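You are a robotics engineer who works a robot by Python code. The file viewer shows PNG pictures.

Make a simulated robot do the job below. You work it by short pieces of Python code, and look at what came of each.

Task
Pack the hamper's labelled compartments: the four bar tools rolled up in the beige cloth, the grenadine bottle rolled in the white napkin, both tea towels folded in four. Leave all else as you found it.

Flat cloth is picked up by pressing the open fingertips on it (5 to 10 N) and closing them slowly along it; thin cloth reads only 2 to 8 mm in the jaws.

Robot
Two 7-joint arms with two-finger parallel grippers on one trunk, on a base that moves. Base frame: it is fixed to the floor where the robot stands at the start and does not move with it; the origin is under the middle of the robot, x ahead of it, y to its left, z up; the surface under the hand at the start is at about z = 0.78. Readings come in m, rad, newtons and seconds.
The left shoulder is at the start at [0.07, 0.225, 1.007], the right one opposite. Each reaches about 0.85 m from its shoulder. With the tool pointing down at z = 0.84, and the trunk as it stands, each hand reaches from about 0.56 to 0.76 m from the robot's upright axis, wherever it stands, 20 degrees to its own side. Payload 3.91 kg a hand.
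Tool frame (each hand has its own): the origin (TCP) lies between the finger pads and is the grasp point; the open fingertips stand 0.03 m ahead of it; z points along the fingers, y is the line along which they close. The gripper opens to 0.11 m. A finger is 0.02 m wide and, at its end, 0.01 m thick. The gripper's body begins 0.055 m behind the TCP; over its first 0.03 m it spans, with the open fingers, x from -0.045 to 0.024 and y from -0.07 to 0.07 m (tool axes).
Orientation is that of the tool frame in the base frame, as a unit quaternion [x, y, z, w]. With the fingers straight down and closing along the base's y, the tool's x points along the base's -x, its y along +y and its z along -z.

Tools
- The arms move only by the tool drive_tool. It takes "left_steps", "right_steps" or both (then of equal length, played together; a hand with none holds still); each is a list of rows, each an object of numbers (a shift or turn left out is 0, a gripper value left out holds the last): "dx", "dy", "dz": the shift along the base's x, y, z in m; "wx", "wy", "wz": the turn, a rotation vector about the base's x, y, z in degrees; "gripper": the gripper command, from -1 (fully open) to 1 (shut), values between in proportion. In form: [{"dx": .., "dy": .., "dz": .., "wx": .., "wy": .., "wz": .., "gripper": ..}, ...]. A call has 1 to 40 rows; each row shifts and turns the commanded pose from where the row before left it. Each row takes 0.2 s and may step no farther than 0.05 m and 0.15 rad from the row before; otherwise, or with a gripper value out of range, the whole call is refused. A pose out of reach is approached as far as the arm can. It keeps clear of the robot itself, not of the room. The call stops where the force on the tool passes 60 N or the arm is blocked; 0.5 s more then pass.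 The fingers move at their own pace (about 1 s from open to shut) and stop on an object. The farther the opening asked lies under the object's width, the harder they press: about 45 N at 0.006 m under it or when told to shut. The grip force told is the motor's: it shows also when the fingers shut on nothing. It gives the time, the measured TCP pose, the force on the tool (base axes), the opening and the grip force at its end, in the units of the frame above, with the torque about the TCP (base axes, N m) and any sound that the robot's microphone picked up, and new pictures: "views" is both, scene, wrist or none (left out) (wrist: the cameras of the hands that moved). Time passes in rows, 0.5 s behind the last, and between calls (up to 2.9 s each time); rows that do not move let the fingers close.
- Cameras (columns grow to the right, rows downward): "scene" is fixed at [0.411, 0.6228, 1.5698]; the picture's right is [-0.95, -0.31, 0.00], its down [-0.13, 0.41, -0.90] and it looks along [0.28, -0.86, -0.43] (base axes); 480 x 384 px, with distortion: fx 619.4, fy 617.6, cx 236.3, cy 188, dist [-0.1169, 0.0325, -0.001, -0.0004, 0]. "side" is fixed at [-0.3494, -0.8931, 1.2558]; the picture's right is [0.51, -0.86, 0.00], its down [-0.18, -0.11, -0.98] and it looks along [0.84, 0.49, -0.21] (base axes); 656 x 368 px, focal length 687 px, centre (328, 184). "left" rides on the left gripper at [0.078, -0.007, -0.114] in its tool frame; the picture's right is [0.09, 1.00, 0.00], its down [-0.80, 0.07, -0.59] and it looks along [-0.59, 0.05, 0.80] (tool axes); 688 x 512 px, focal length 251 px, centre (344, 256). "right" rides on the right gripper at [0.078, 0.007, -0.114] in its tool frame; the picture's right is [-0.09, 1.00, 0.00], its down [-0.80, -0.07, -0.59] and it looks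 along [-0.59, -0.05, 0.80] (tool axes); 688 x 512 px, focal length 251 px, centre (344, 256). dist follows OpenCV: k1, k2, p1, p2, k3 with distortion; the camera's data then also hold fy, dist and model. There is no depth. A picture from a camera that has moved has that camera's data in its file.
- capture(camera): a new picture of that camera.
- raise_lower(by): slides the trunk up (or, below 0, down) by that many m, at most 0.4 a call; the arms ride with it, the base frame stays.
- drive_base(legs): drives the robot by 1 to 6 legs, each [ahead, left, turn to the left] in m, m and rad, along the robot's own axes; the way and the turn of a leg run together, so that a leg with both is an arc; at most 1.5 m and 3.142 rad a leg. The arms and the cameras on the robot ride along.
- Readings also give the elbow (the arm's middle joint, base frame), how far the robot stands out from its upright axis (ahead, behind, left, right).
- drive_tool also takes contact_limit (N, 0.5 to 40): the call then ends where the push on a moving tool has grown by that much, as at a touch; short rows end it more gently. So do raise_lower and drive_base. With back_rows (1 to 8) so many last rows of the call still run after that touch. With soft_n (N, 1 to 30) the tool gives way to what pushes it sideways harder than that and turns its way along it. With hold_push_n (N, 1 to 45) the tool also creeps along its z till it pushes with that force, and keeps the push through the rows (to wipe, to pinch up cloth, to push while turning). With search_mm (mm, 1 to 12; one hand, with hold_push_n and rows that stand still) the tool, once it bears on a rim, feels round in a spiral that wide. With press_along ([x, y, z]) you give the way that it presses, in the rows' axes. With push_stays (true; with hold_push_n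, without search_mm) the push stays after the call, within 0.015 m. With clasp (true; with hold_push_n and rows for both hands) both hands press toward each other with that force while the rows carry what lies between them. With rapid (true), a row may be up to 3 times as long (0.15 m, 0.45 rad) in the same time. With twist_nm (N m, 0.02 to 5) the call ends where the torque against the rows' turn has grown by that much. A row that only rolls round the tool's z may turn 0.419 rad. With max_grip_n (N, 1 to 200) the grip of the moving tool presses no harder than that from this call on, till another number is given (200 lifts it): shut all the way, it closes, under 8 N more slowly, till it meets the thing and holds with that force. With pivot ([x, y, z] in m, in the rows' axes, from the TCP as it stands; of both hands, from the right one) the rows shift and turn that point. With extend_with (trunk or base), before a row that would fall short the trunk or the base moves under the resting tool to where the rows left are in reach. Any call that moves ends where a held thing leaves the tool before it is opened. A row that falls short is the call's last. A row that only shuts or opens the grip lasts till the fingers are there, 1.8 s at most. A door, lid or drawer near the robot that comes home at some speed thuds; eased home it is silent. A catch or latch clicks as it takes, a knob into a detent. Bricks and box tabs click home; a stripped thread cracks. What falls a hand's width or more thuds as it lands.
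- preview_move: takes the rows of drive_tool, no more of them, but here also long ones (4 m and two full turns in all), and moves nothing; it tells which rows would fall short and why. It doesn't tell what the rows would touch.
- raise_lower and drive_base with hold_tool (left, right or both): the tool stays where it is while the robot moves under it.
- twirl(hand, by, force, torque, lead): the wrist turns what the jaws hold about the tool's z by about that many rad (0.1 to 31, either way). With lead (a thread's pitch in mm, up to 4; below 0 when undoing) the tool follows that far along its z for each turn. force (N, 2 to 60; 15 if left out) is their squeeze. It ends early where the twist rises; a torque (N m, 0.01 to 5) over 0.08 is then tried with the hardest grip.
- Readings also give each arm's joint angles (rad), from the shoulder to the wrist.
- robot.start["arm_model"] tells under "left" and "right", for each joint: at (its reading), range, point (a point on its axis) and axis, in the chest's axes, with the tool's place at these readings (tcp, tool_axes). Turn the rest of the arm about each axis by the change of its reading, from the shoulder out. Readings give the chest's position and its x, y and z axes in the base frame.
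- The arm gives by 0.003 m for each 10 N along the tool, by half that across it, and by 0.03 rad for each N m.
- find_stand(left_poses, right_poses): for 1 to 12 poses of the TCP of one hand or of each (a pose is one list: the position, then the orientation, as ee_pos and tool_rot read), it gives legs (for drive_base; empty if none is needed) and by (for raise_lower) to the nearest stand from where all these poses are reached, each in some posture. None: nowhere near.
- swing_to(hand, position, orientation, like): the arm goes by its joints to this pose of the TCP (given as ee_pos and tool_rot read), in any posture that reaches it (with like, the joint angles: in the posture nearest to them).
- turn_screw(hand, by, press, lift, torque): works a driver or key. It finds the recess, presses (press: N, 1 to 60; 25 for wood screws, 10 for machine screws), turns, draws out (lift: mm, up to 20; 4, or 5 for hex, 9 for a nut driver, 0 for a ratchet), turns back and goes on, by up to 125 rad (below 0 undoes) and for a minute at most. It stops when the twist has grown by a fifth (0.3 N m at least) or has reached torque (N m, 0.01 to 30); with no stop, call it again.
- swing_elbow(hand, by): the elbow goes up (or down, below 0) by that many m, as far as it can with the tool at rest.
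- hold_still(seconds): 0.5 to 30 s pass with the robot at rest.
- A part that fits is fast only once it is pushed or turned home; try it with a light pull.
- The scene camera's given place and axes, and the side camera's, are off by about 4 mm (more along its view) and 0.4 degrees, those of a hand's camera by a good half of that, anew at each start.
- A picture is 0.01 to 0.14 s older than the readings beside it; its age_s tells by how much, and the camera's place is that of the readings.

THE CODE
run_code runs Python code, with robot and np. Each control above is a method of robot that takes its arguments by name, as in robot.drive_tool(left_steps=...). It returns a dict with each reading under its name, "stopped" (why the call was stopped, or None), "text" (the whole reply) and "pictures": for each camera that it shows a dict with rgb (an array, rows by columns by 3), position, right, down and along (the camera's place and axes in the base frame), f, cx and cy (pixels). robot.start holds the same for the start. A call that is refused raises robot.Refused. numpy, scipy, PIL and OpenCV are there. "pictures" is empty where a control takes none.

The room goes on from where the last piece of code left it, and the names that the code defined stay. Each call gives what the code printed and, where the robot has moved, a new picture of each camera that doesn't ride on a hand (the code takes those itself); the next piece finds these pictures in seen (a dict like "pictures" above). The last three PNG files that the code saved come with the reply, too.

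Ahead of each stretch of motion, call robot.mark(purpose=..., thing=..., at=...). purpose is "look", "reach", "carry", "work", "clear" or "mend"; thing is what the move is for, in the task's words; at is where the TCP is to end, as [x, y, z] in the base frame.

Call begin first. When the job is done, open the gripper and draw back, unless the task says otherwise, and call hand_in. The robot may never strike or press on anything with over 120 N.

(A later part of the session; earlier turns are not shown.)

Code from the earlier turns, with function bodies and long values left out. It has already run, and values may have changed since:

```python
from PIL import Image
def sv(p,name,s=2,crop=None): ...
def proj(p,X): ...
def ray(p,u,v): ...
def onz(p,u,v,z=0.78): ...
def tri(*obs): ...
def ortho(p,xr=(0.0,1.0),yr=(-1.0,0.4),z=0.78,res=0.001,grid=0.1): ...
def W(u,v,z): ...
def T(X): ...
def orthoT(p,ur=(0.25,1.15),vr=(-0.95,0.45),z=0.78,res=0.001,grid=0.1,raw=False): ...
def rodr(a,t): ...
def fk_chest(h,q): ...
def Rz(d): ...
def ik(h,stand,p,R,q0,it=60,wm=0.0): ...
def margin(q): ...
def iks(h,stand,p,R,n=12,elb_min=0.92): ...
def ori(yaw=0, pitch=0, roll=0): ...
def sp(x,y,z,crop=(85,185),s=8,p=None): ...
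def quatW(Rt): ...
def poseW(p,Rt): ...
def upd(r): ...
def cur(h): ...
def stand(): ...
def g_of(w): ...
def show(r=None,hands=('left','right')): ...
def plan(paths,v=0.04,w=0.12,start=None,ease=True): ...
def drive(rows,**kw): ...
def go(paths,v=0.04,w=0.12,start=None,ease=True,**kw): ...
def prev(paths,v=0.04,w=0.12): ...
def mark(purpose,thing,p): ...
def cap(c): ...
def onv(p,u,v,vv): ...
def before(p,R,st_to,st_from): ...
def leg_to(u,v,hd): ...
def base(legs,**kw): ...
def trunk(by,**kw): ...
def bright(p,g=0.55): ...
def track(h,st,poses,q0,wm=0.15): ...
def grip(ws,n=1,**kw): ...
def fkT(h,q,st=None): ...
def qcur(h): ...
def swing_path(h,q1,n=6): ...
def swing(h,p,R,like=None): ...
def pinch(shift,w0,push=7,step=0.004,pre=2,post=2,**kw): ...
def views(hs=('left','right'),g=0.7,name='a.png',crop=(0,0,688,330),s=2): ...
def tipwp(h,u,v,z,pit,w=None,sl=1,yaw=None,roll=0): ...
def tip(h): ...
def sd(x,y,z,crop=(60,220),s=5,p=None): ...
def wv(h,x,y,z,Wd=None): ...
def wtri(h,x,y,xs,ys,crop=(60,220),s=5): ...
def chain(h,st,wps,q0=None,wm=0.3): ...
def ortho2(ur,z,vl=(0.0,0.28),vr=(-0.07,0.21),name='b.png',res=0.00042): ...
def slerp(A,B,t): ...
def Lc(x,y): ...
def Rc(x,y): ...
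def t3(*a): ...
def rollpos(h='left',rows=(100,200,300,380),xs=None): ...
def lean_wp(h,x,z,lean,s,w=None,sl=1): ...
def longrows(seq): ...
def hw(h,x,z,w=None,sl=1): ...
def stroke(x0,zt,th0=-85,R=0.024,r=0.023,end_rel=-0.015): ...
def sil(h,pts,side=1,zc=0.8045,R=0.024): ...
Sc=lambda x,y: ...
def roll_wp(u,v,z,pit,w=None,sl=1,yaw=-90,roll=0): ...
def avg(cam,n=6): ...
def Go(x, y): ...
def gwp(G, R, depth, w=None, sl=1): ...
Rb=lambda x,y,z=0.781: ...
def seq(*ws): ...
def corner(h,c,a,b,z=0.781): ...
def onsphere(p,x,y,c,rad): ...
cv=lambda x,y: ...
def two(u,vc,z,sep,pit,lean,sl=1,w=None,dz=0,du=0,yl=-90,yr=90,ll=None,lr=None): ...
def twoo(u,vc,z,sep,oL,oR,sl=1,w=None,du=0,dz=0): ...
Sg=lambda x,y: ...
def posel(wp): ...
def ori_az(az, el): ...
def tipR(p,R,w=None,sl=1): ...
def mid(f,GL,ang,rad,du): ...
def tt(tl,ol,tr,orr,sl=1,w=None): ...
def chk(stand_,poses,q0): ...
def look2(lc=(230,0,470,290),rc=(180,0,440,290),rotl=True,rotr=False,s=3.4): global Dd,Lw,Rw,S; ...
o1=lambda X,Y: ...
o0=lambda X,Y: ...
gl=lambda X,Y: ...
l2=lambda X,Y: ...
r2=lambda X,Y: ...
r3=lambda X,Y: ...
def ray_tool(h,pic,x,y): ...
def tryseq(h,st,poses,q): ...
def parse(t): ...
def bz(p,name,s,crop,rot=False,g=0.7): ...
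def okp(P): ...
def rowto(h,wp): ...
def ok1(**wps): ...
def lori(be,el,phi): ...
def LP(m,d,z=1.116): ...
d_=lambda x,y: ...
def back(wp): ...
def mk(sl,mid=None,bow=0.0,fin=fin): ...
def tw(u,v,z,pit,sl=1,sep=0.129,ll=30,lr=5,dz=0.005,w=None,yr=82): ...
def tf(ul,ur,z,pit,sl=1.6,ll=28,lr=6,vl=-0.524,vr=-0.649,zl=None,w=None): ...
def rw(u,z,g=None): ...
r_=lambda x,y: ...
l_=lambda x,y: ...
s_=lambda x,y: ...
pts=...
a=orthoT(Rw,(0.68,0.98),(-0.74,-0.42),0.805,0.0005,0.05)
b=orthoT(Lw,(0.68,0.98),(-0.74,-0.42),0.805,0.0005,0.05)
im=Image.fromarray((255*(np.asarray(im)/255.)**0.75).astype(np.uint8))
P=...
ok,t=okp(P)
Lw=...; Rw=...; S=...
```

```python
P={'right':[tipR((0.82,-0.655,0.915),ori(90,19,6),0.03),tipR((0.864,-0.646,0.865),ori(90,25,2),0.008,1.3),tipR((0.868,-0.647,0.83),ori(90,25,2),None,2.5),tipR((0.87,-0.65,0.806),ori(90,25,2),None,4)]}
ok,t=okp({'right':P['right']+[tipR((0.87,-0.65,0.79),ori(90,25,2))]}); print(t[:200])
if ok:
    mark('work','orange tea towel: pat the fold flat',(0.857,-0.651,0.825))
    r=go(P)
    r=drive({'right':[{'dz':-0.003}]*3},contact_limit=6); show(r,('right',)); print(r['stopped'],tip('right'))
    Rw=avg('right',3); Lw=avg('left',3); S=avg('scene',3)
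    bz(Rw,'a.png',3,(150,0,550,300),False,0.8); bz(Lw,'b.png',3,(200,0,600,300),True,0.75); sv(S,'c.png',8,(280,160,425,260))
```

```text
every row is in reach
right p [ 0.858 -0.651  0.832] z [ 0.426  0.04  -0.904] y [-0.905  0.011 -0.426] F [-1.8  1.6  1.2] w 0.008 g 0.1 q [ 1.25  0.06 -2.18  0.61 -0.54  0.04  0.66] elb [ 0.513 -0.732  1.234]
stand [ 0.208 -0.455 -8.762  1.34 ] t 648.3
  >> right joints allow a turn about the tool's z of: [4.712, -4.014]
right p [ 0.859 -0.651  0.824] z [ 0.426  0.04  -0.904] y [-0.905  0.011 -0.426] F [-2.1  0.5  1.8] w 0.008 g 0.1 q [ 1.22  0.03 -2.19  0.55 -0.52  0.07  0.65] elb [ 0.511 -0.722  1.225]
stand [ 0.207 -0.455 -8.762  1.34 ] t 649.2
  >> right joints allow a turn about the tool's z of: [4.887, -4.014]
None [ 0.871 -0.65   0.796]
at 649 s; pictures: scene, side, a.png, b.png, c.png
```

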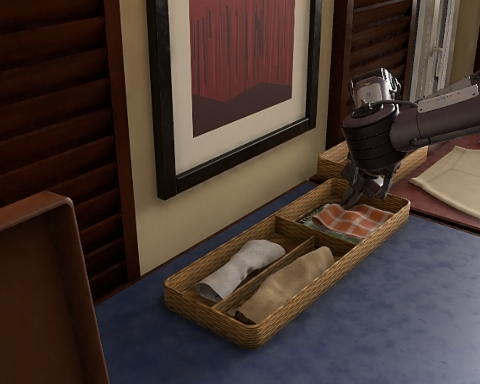

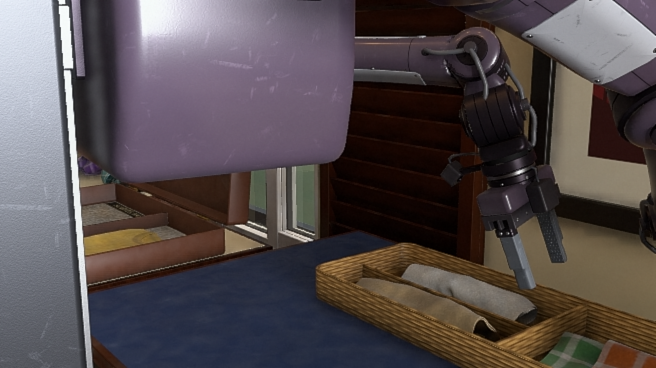

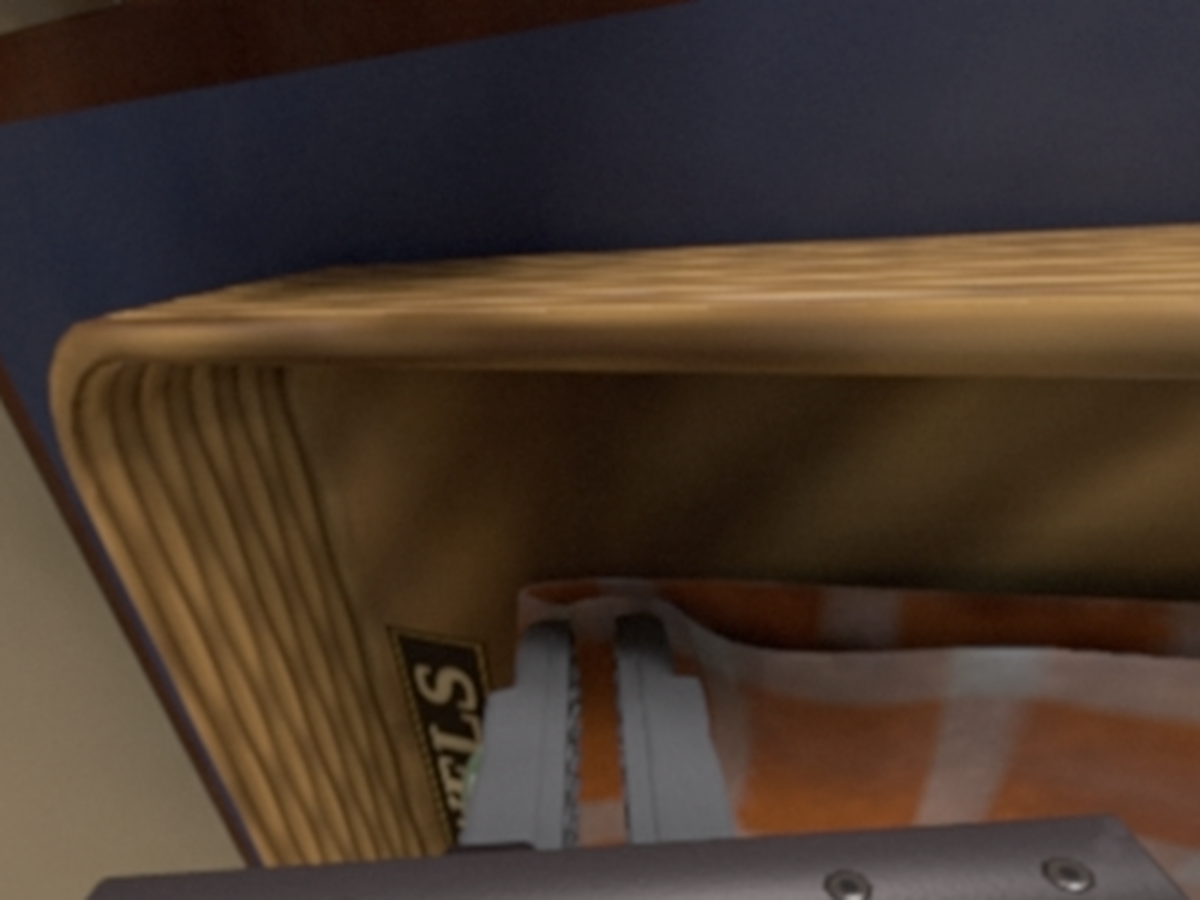

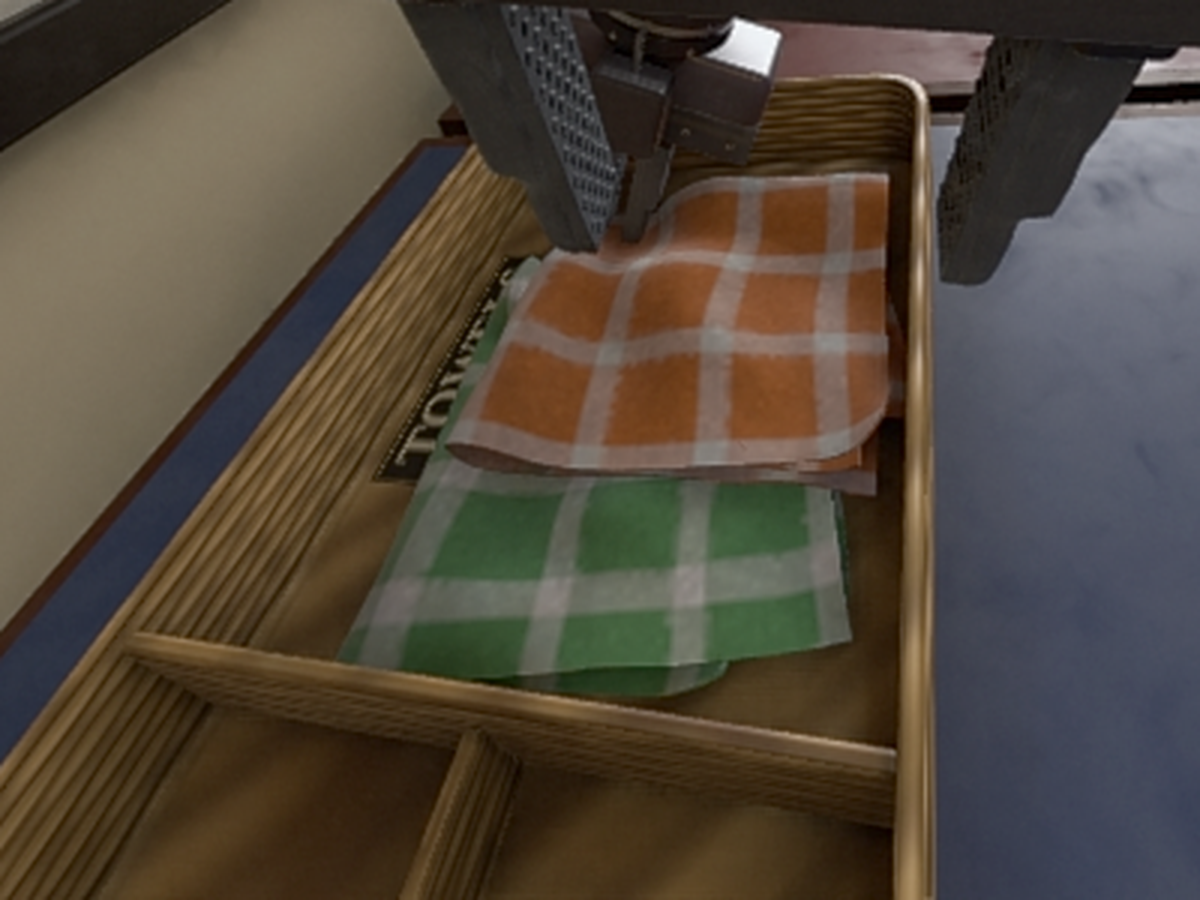

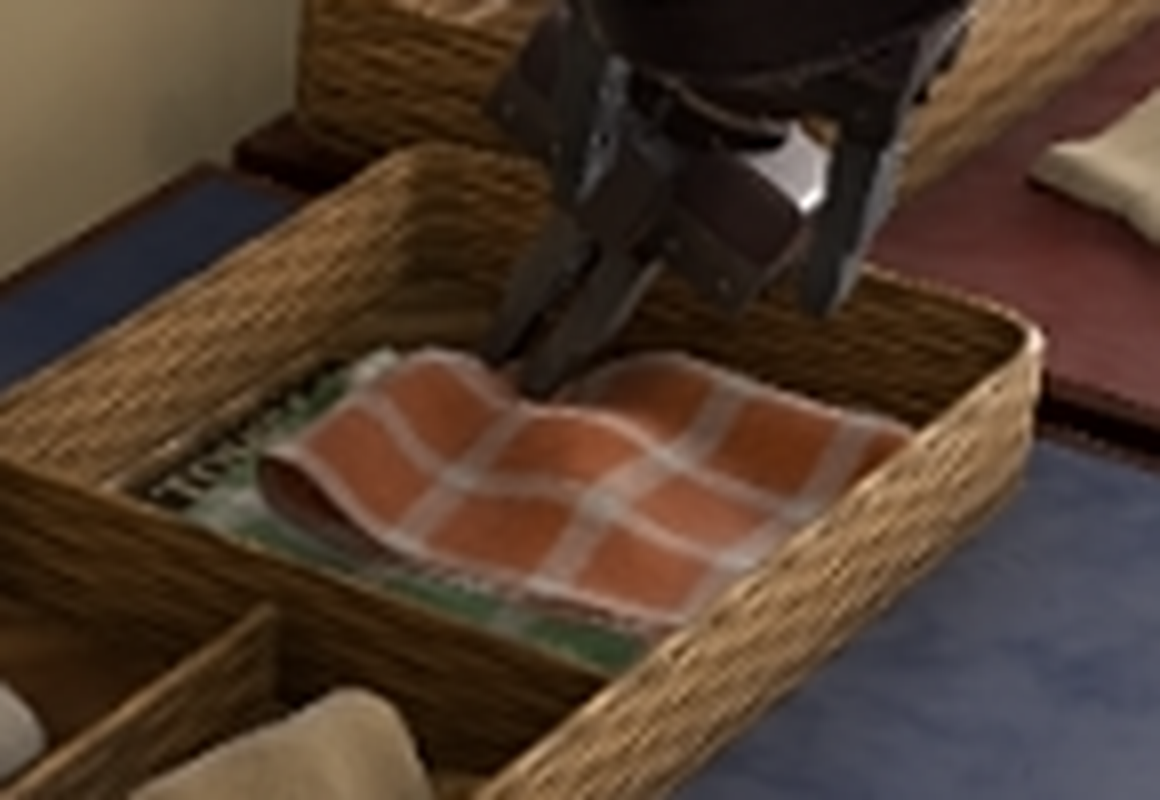

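```python
lw=tip('left'); Rl=cur('left')[1]
P={'right':[tipR((0.864,-0.65,0.85),ori(90,25,2),0.008,2),tipR((0.78,-0.67,0.95),ori(90,20,6),0.07),tipR((0.64,-0.70,1.0),ori(90,16,8),0.11)],
   'left':[tipR(lw+np.array([-0.003,0.003,0.004]),Rl,0.075),tipR((0.70,-0.45,0.98),ori(-90,14,-12),0.095),tipR((0.65,-0.38,1.0),ori(-90,16,-8),0.11)]}
ok,t=okp(P); print(t[:200])
if ok:
    mark('clear','the packed hamper',(0.632,-0.704,1.028))
    r=go(P)
    Rw=avg('right',4); Lw=avg('left',4); S=avg('scene',4)
    bz(Rw,'a.png',3,(50,0,450,300),False,0.8); bz(Lw,'b.png',2,(100,0,688,330),True,0.75); sv(S,'c.png',8,(280,160,425,260))
```

```text
every row is in reach
right p [ 0.631 -0.704  1.029] z [ 0.274  0.127 -0.953] y [-0.962  0.044 -0.27 ] F [-1.3 -0.2  0. ] w 0.1074 g 0.1 q [ 1.84  0.94 -2.11  2.06 -0.94 -0.15  0.92] elb [ 0.385 -0.945  1.383]
left p [ 0.642 -0.377  1.028] z [ 0.274 -0.138 -0.952] y [0.962 0.038 0.272] F [-1.2 -0.3 -0.4] w 0.1099 g 0.0 q [ 1.44  0.89 -1.63  2.17 -1.28 -0.42  1.38] elb [ 0.537 -0.055  1.313]
stand [ 0.206 -0.455 -8.762  1.341] t 652.2
  >> left joints allow a turn about the tool's z of: [4.538, -1.571] | right joints allow a turn about the tool's z of: [2.094, -4.014]
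at 652 s; pictures: scene, side, a.png, b.png, c.png
```

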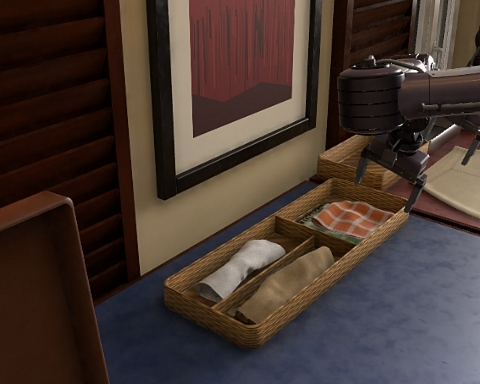

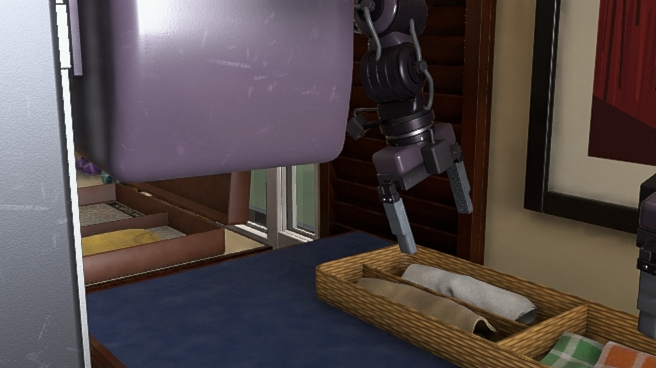

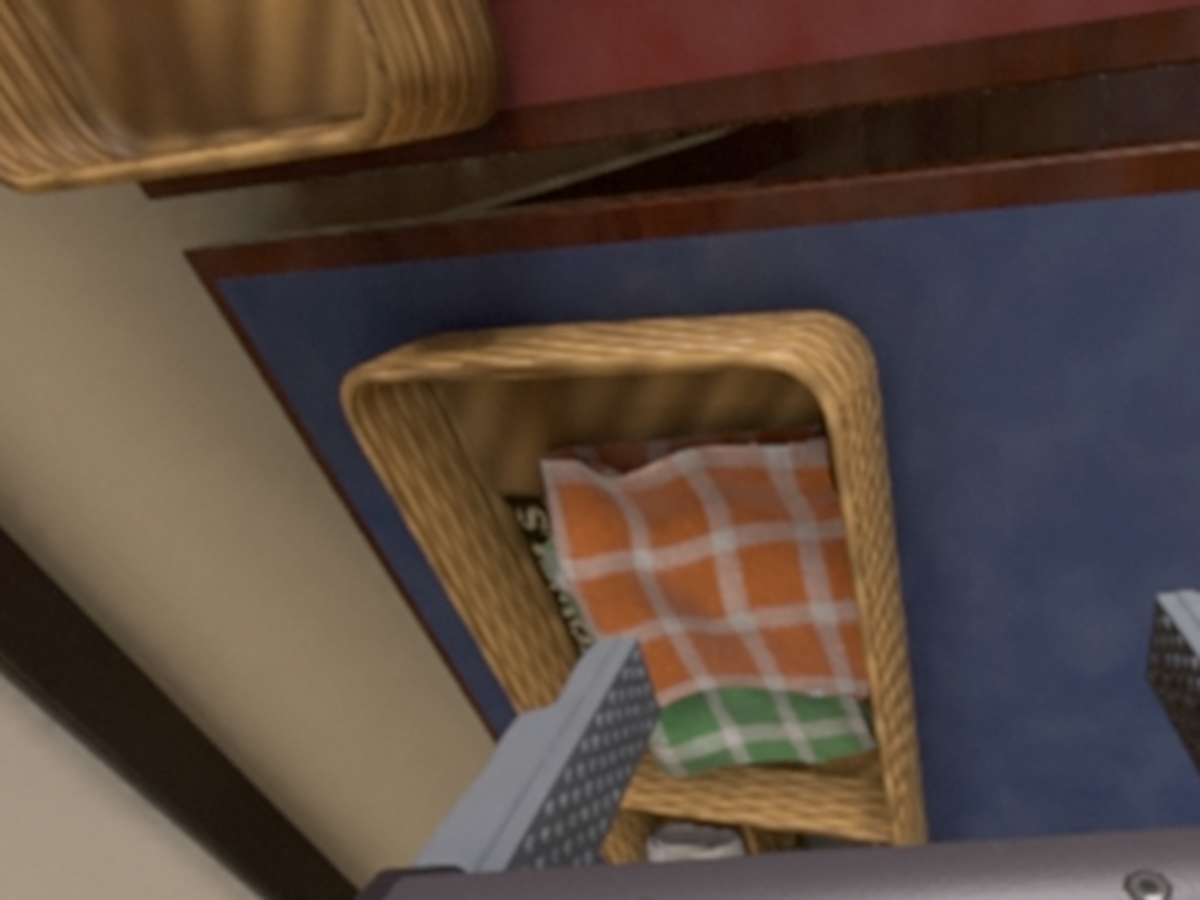

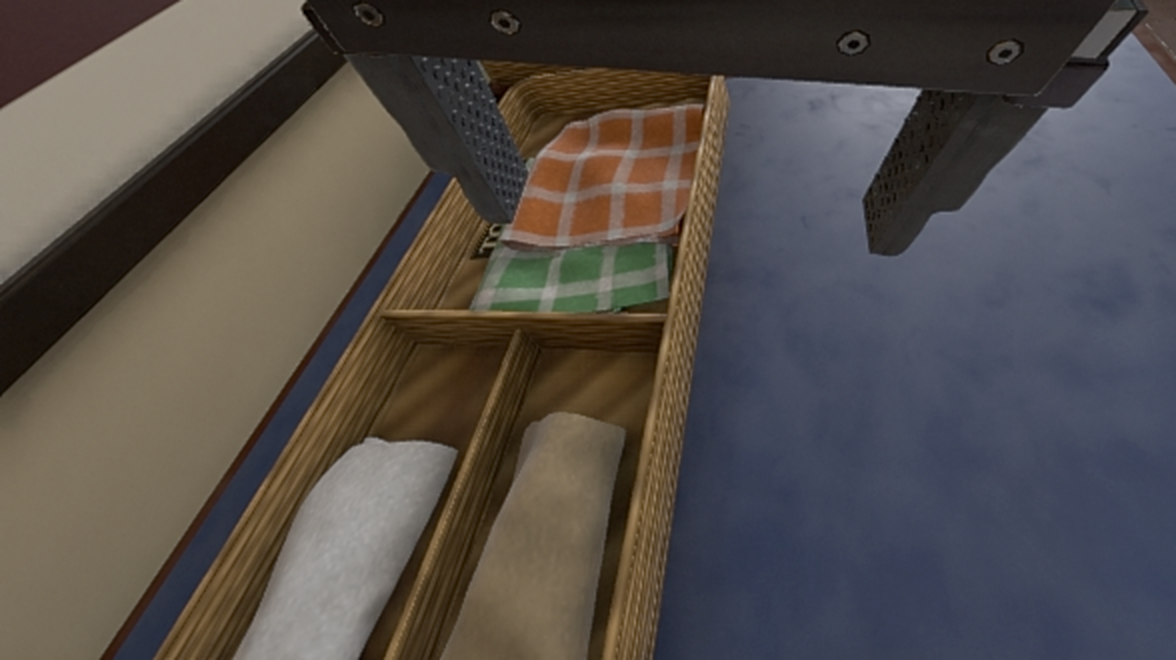

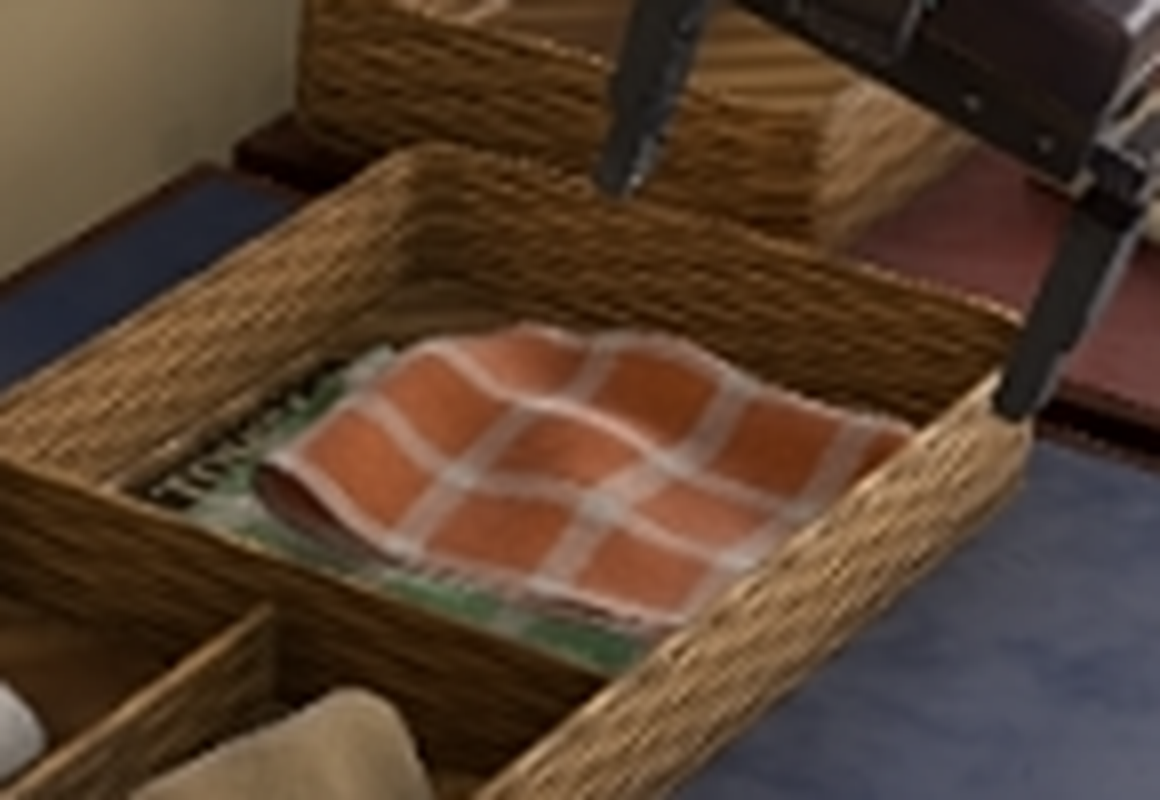

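```python
S=avg('scene',4); Dd=avg('side',4)
p0=robot.start['pictures']; print(p0.keys())
a=np.hstack([p0['scene']['rgb'],S['rgb']]); Image.fromarray(a.astype(np.uint8)).resize((1680,672),Image.LANCZOS).save('a.png')
b=np.vstack([p0['side']['rgb'],Dd['rgb']]); Image.fromarray(b.astype(np.uint8)).resize((984,1104),Image.LANCZOS).save('b.png')
print(t3((Rw,50+543/3,460/3),(S,280+520/8,160+328/8)), t3((Rw,50+640/3,560/3),(S,280+535/8,160+402/8)))
```

```text
dict_keys(['scene', 'right', 'left', 'side'])
(array([ 0.885, -0.665,  0.802]), array([0.004, 0.004])) (array([ 0.848, -0.611,  0.806]), array([0.005, 0.005]))
at 652 s; pictures: a.png, b.png
```

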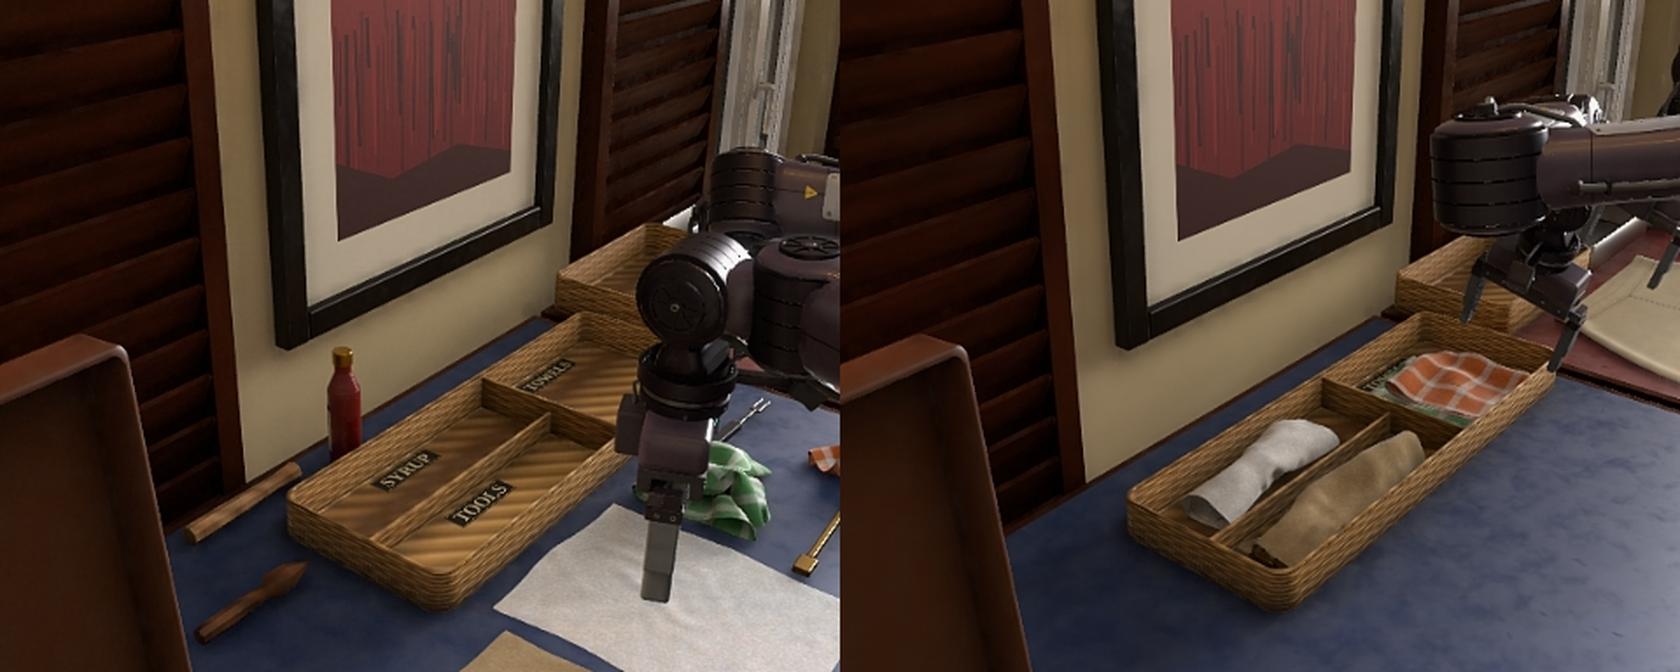

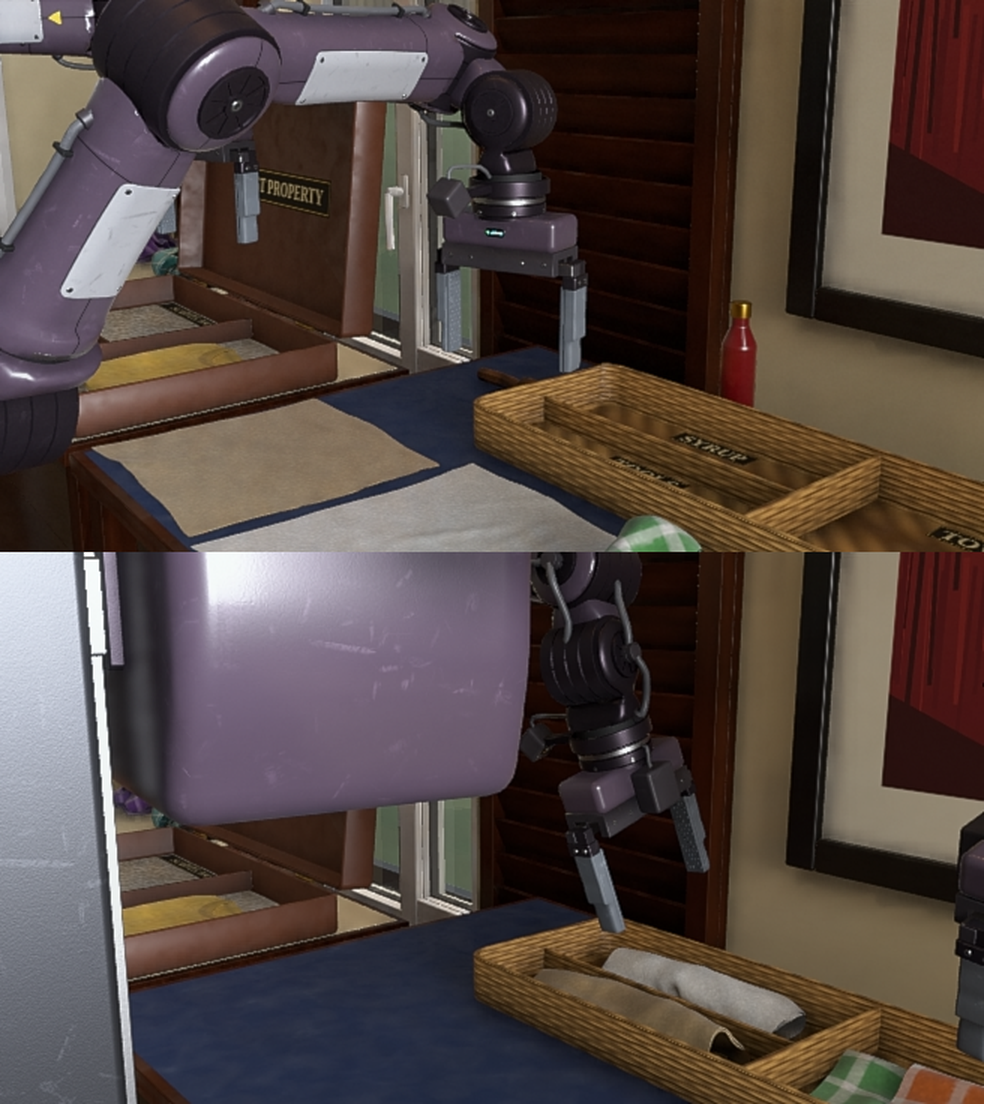

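Request:
hand_in()

```text
Handed in.
```

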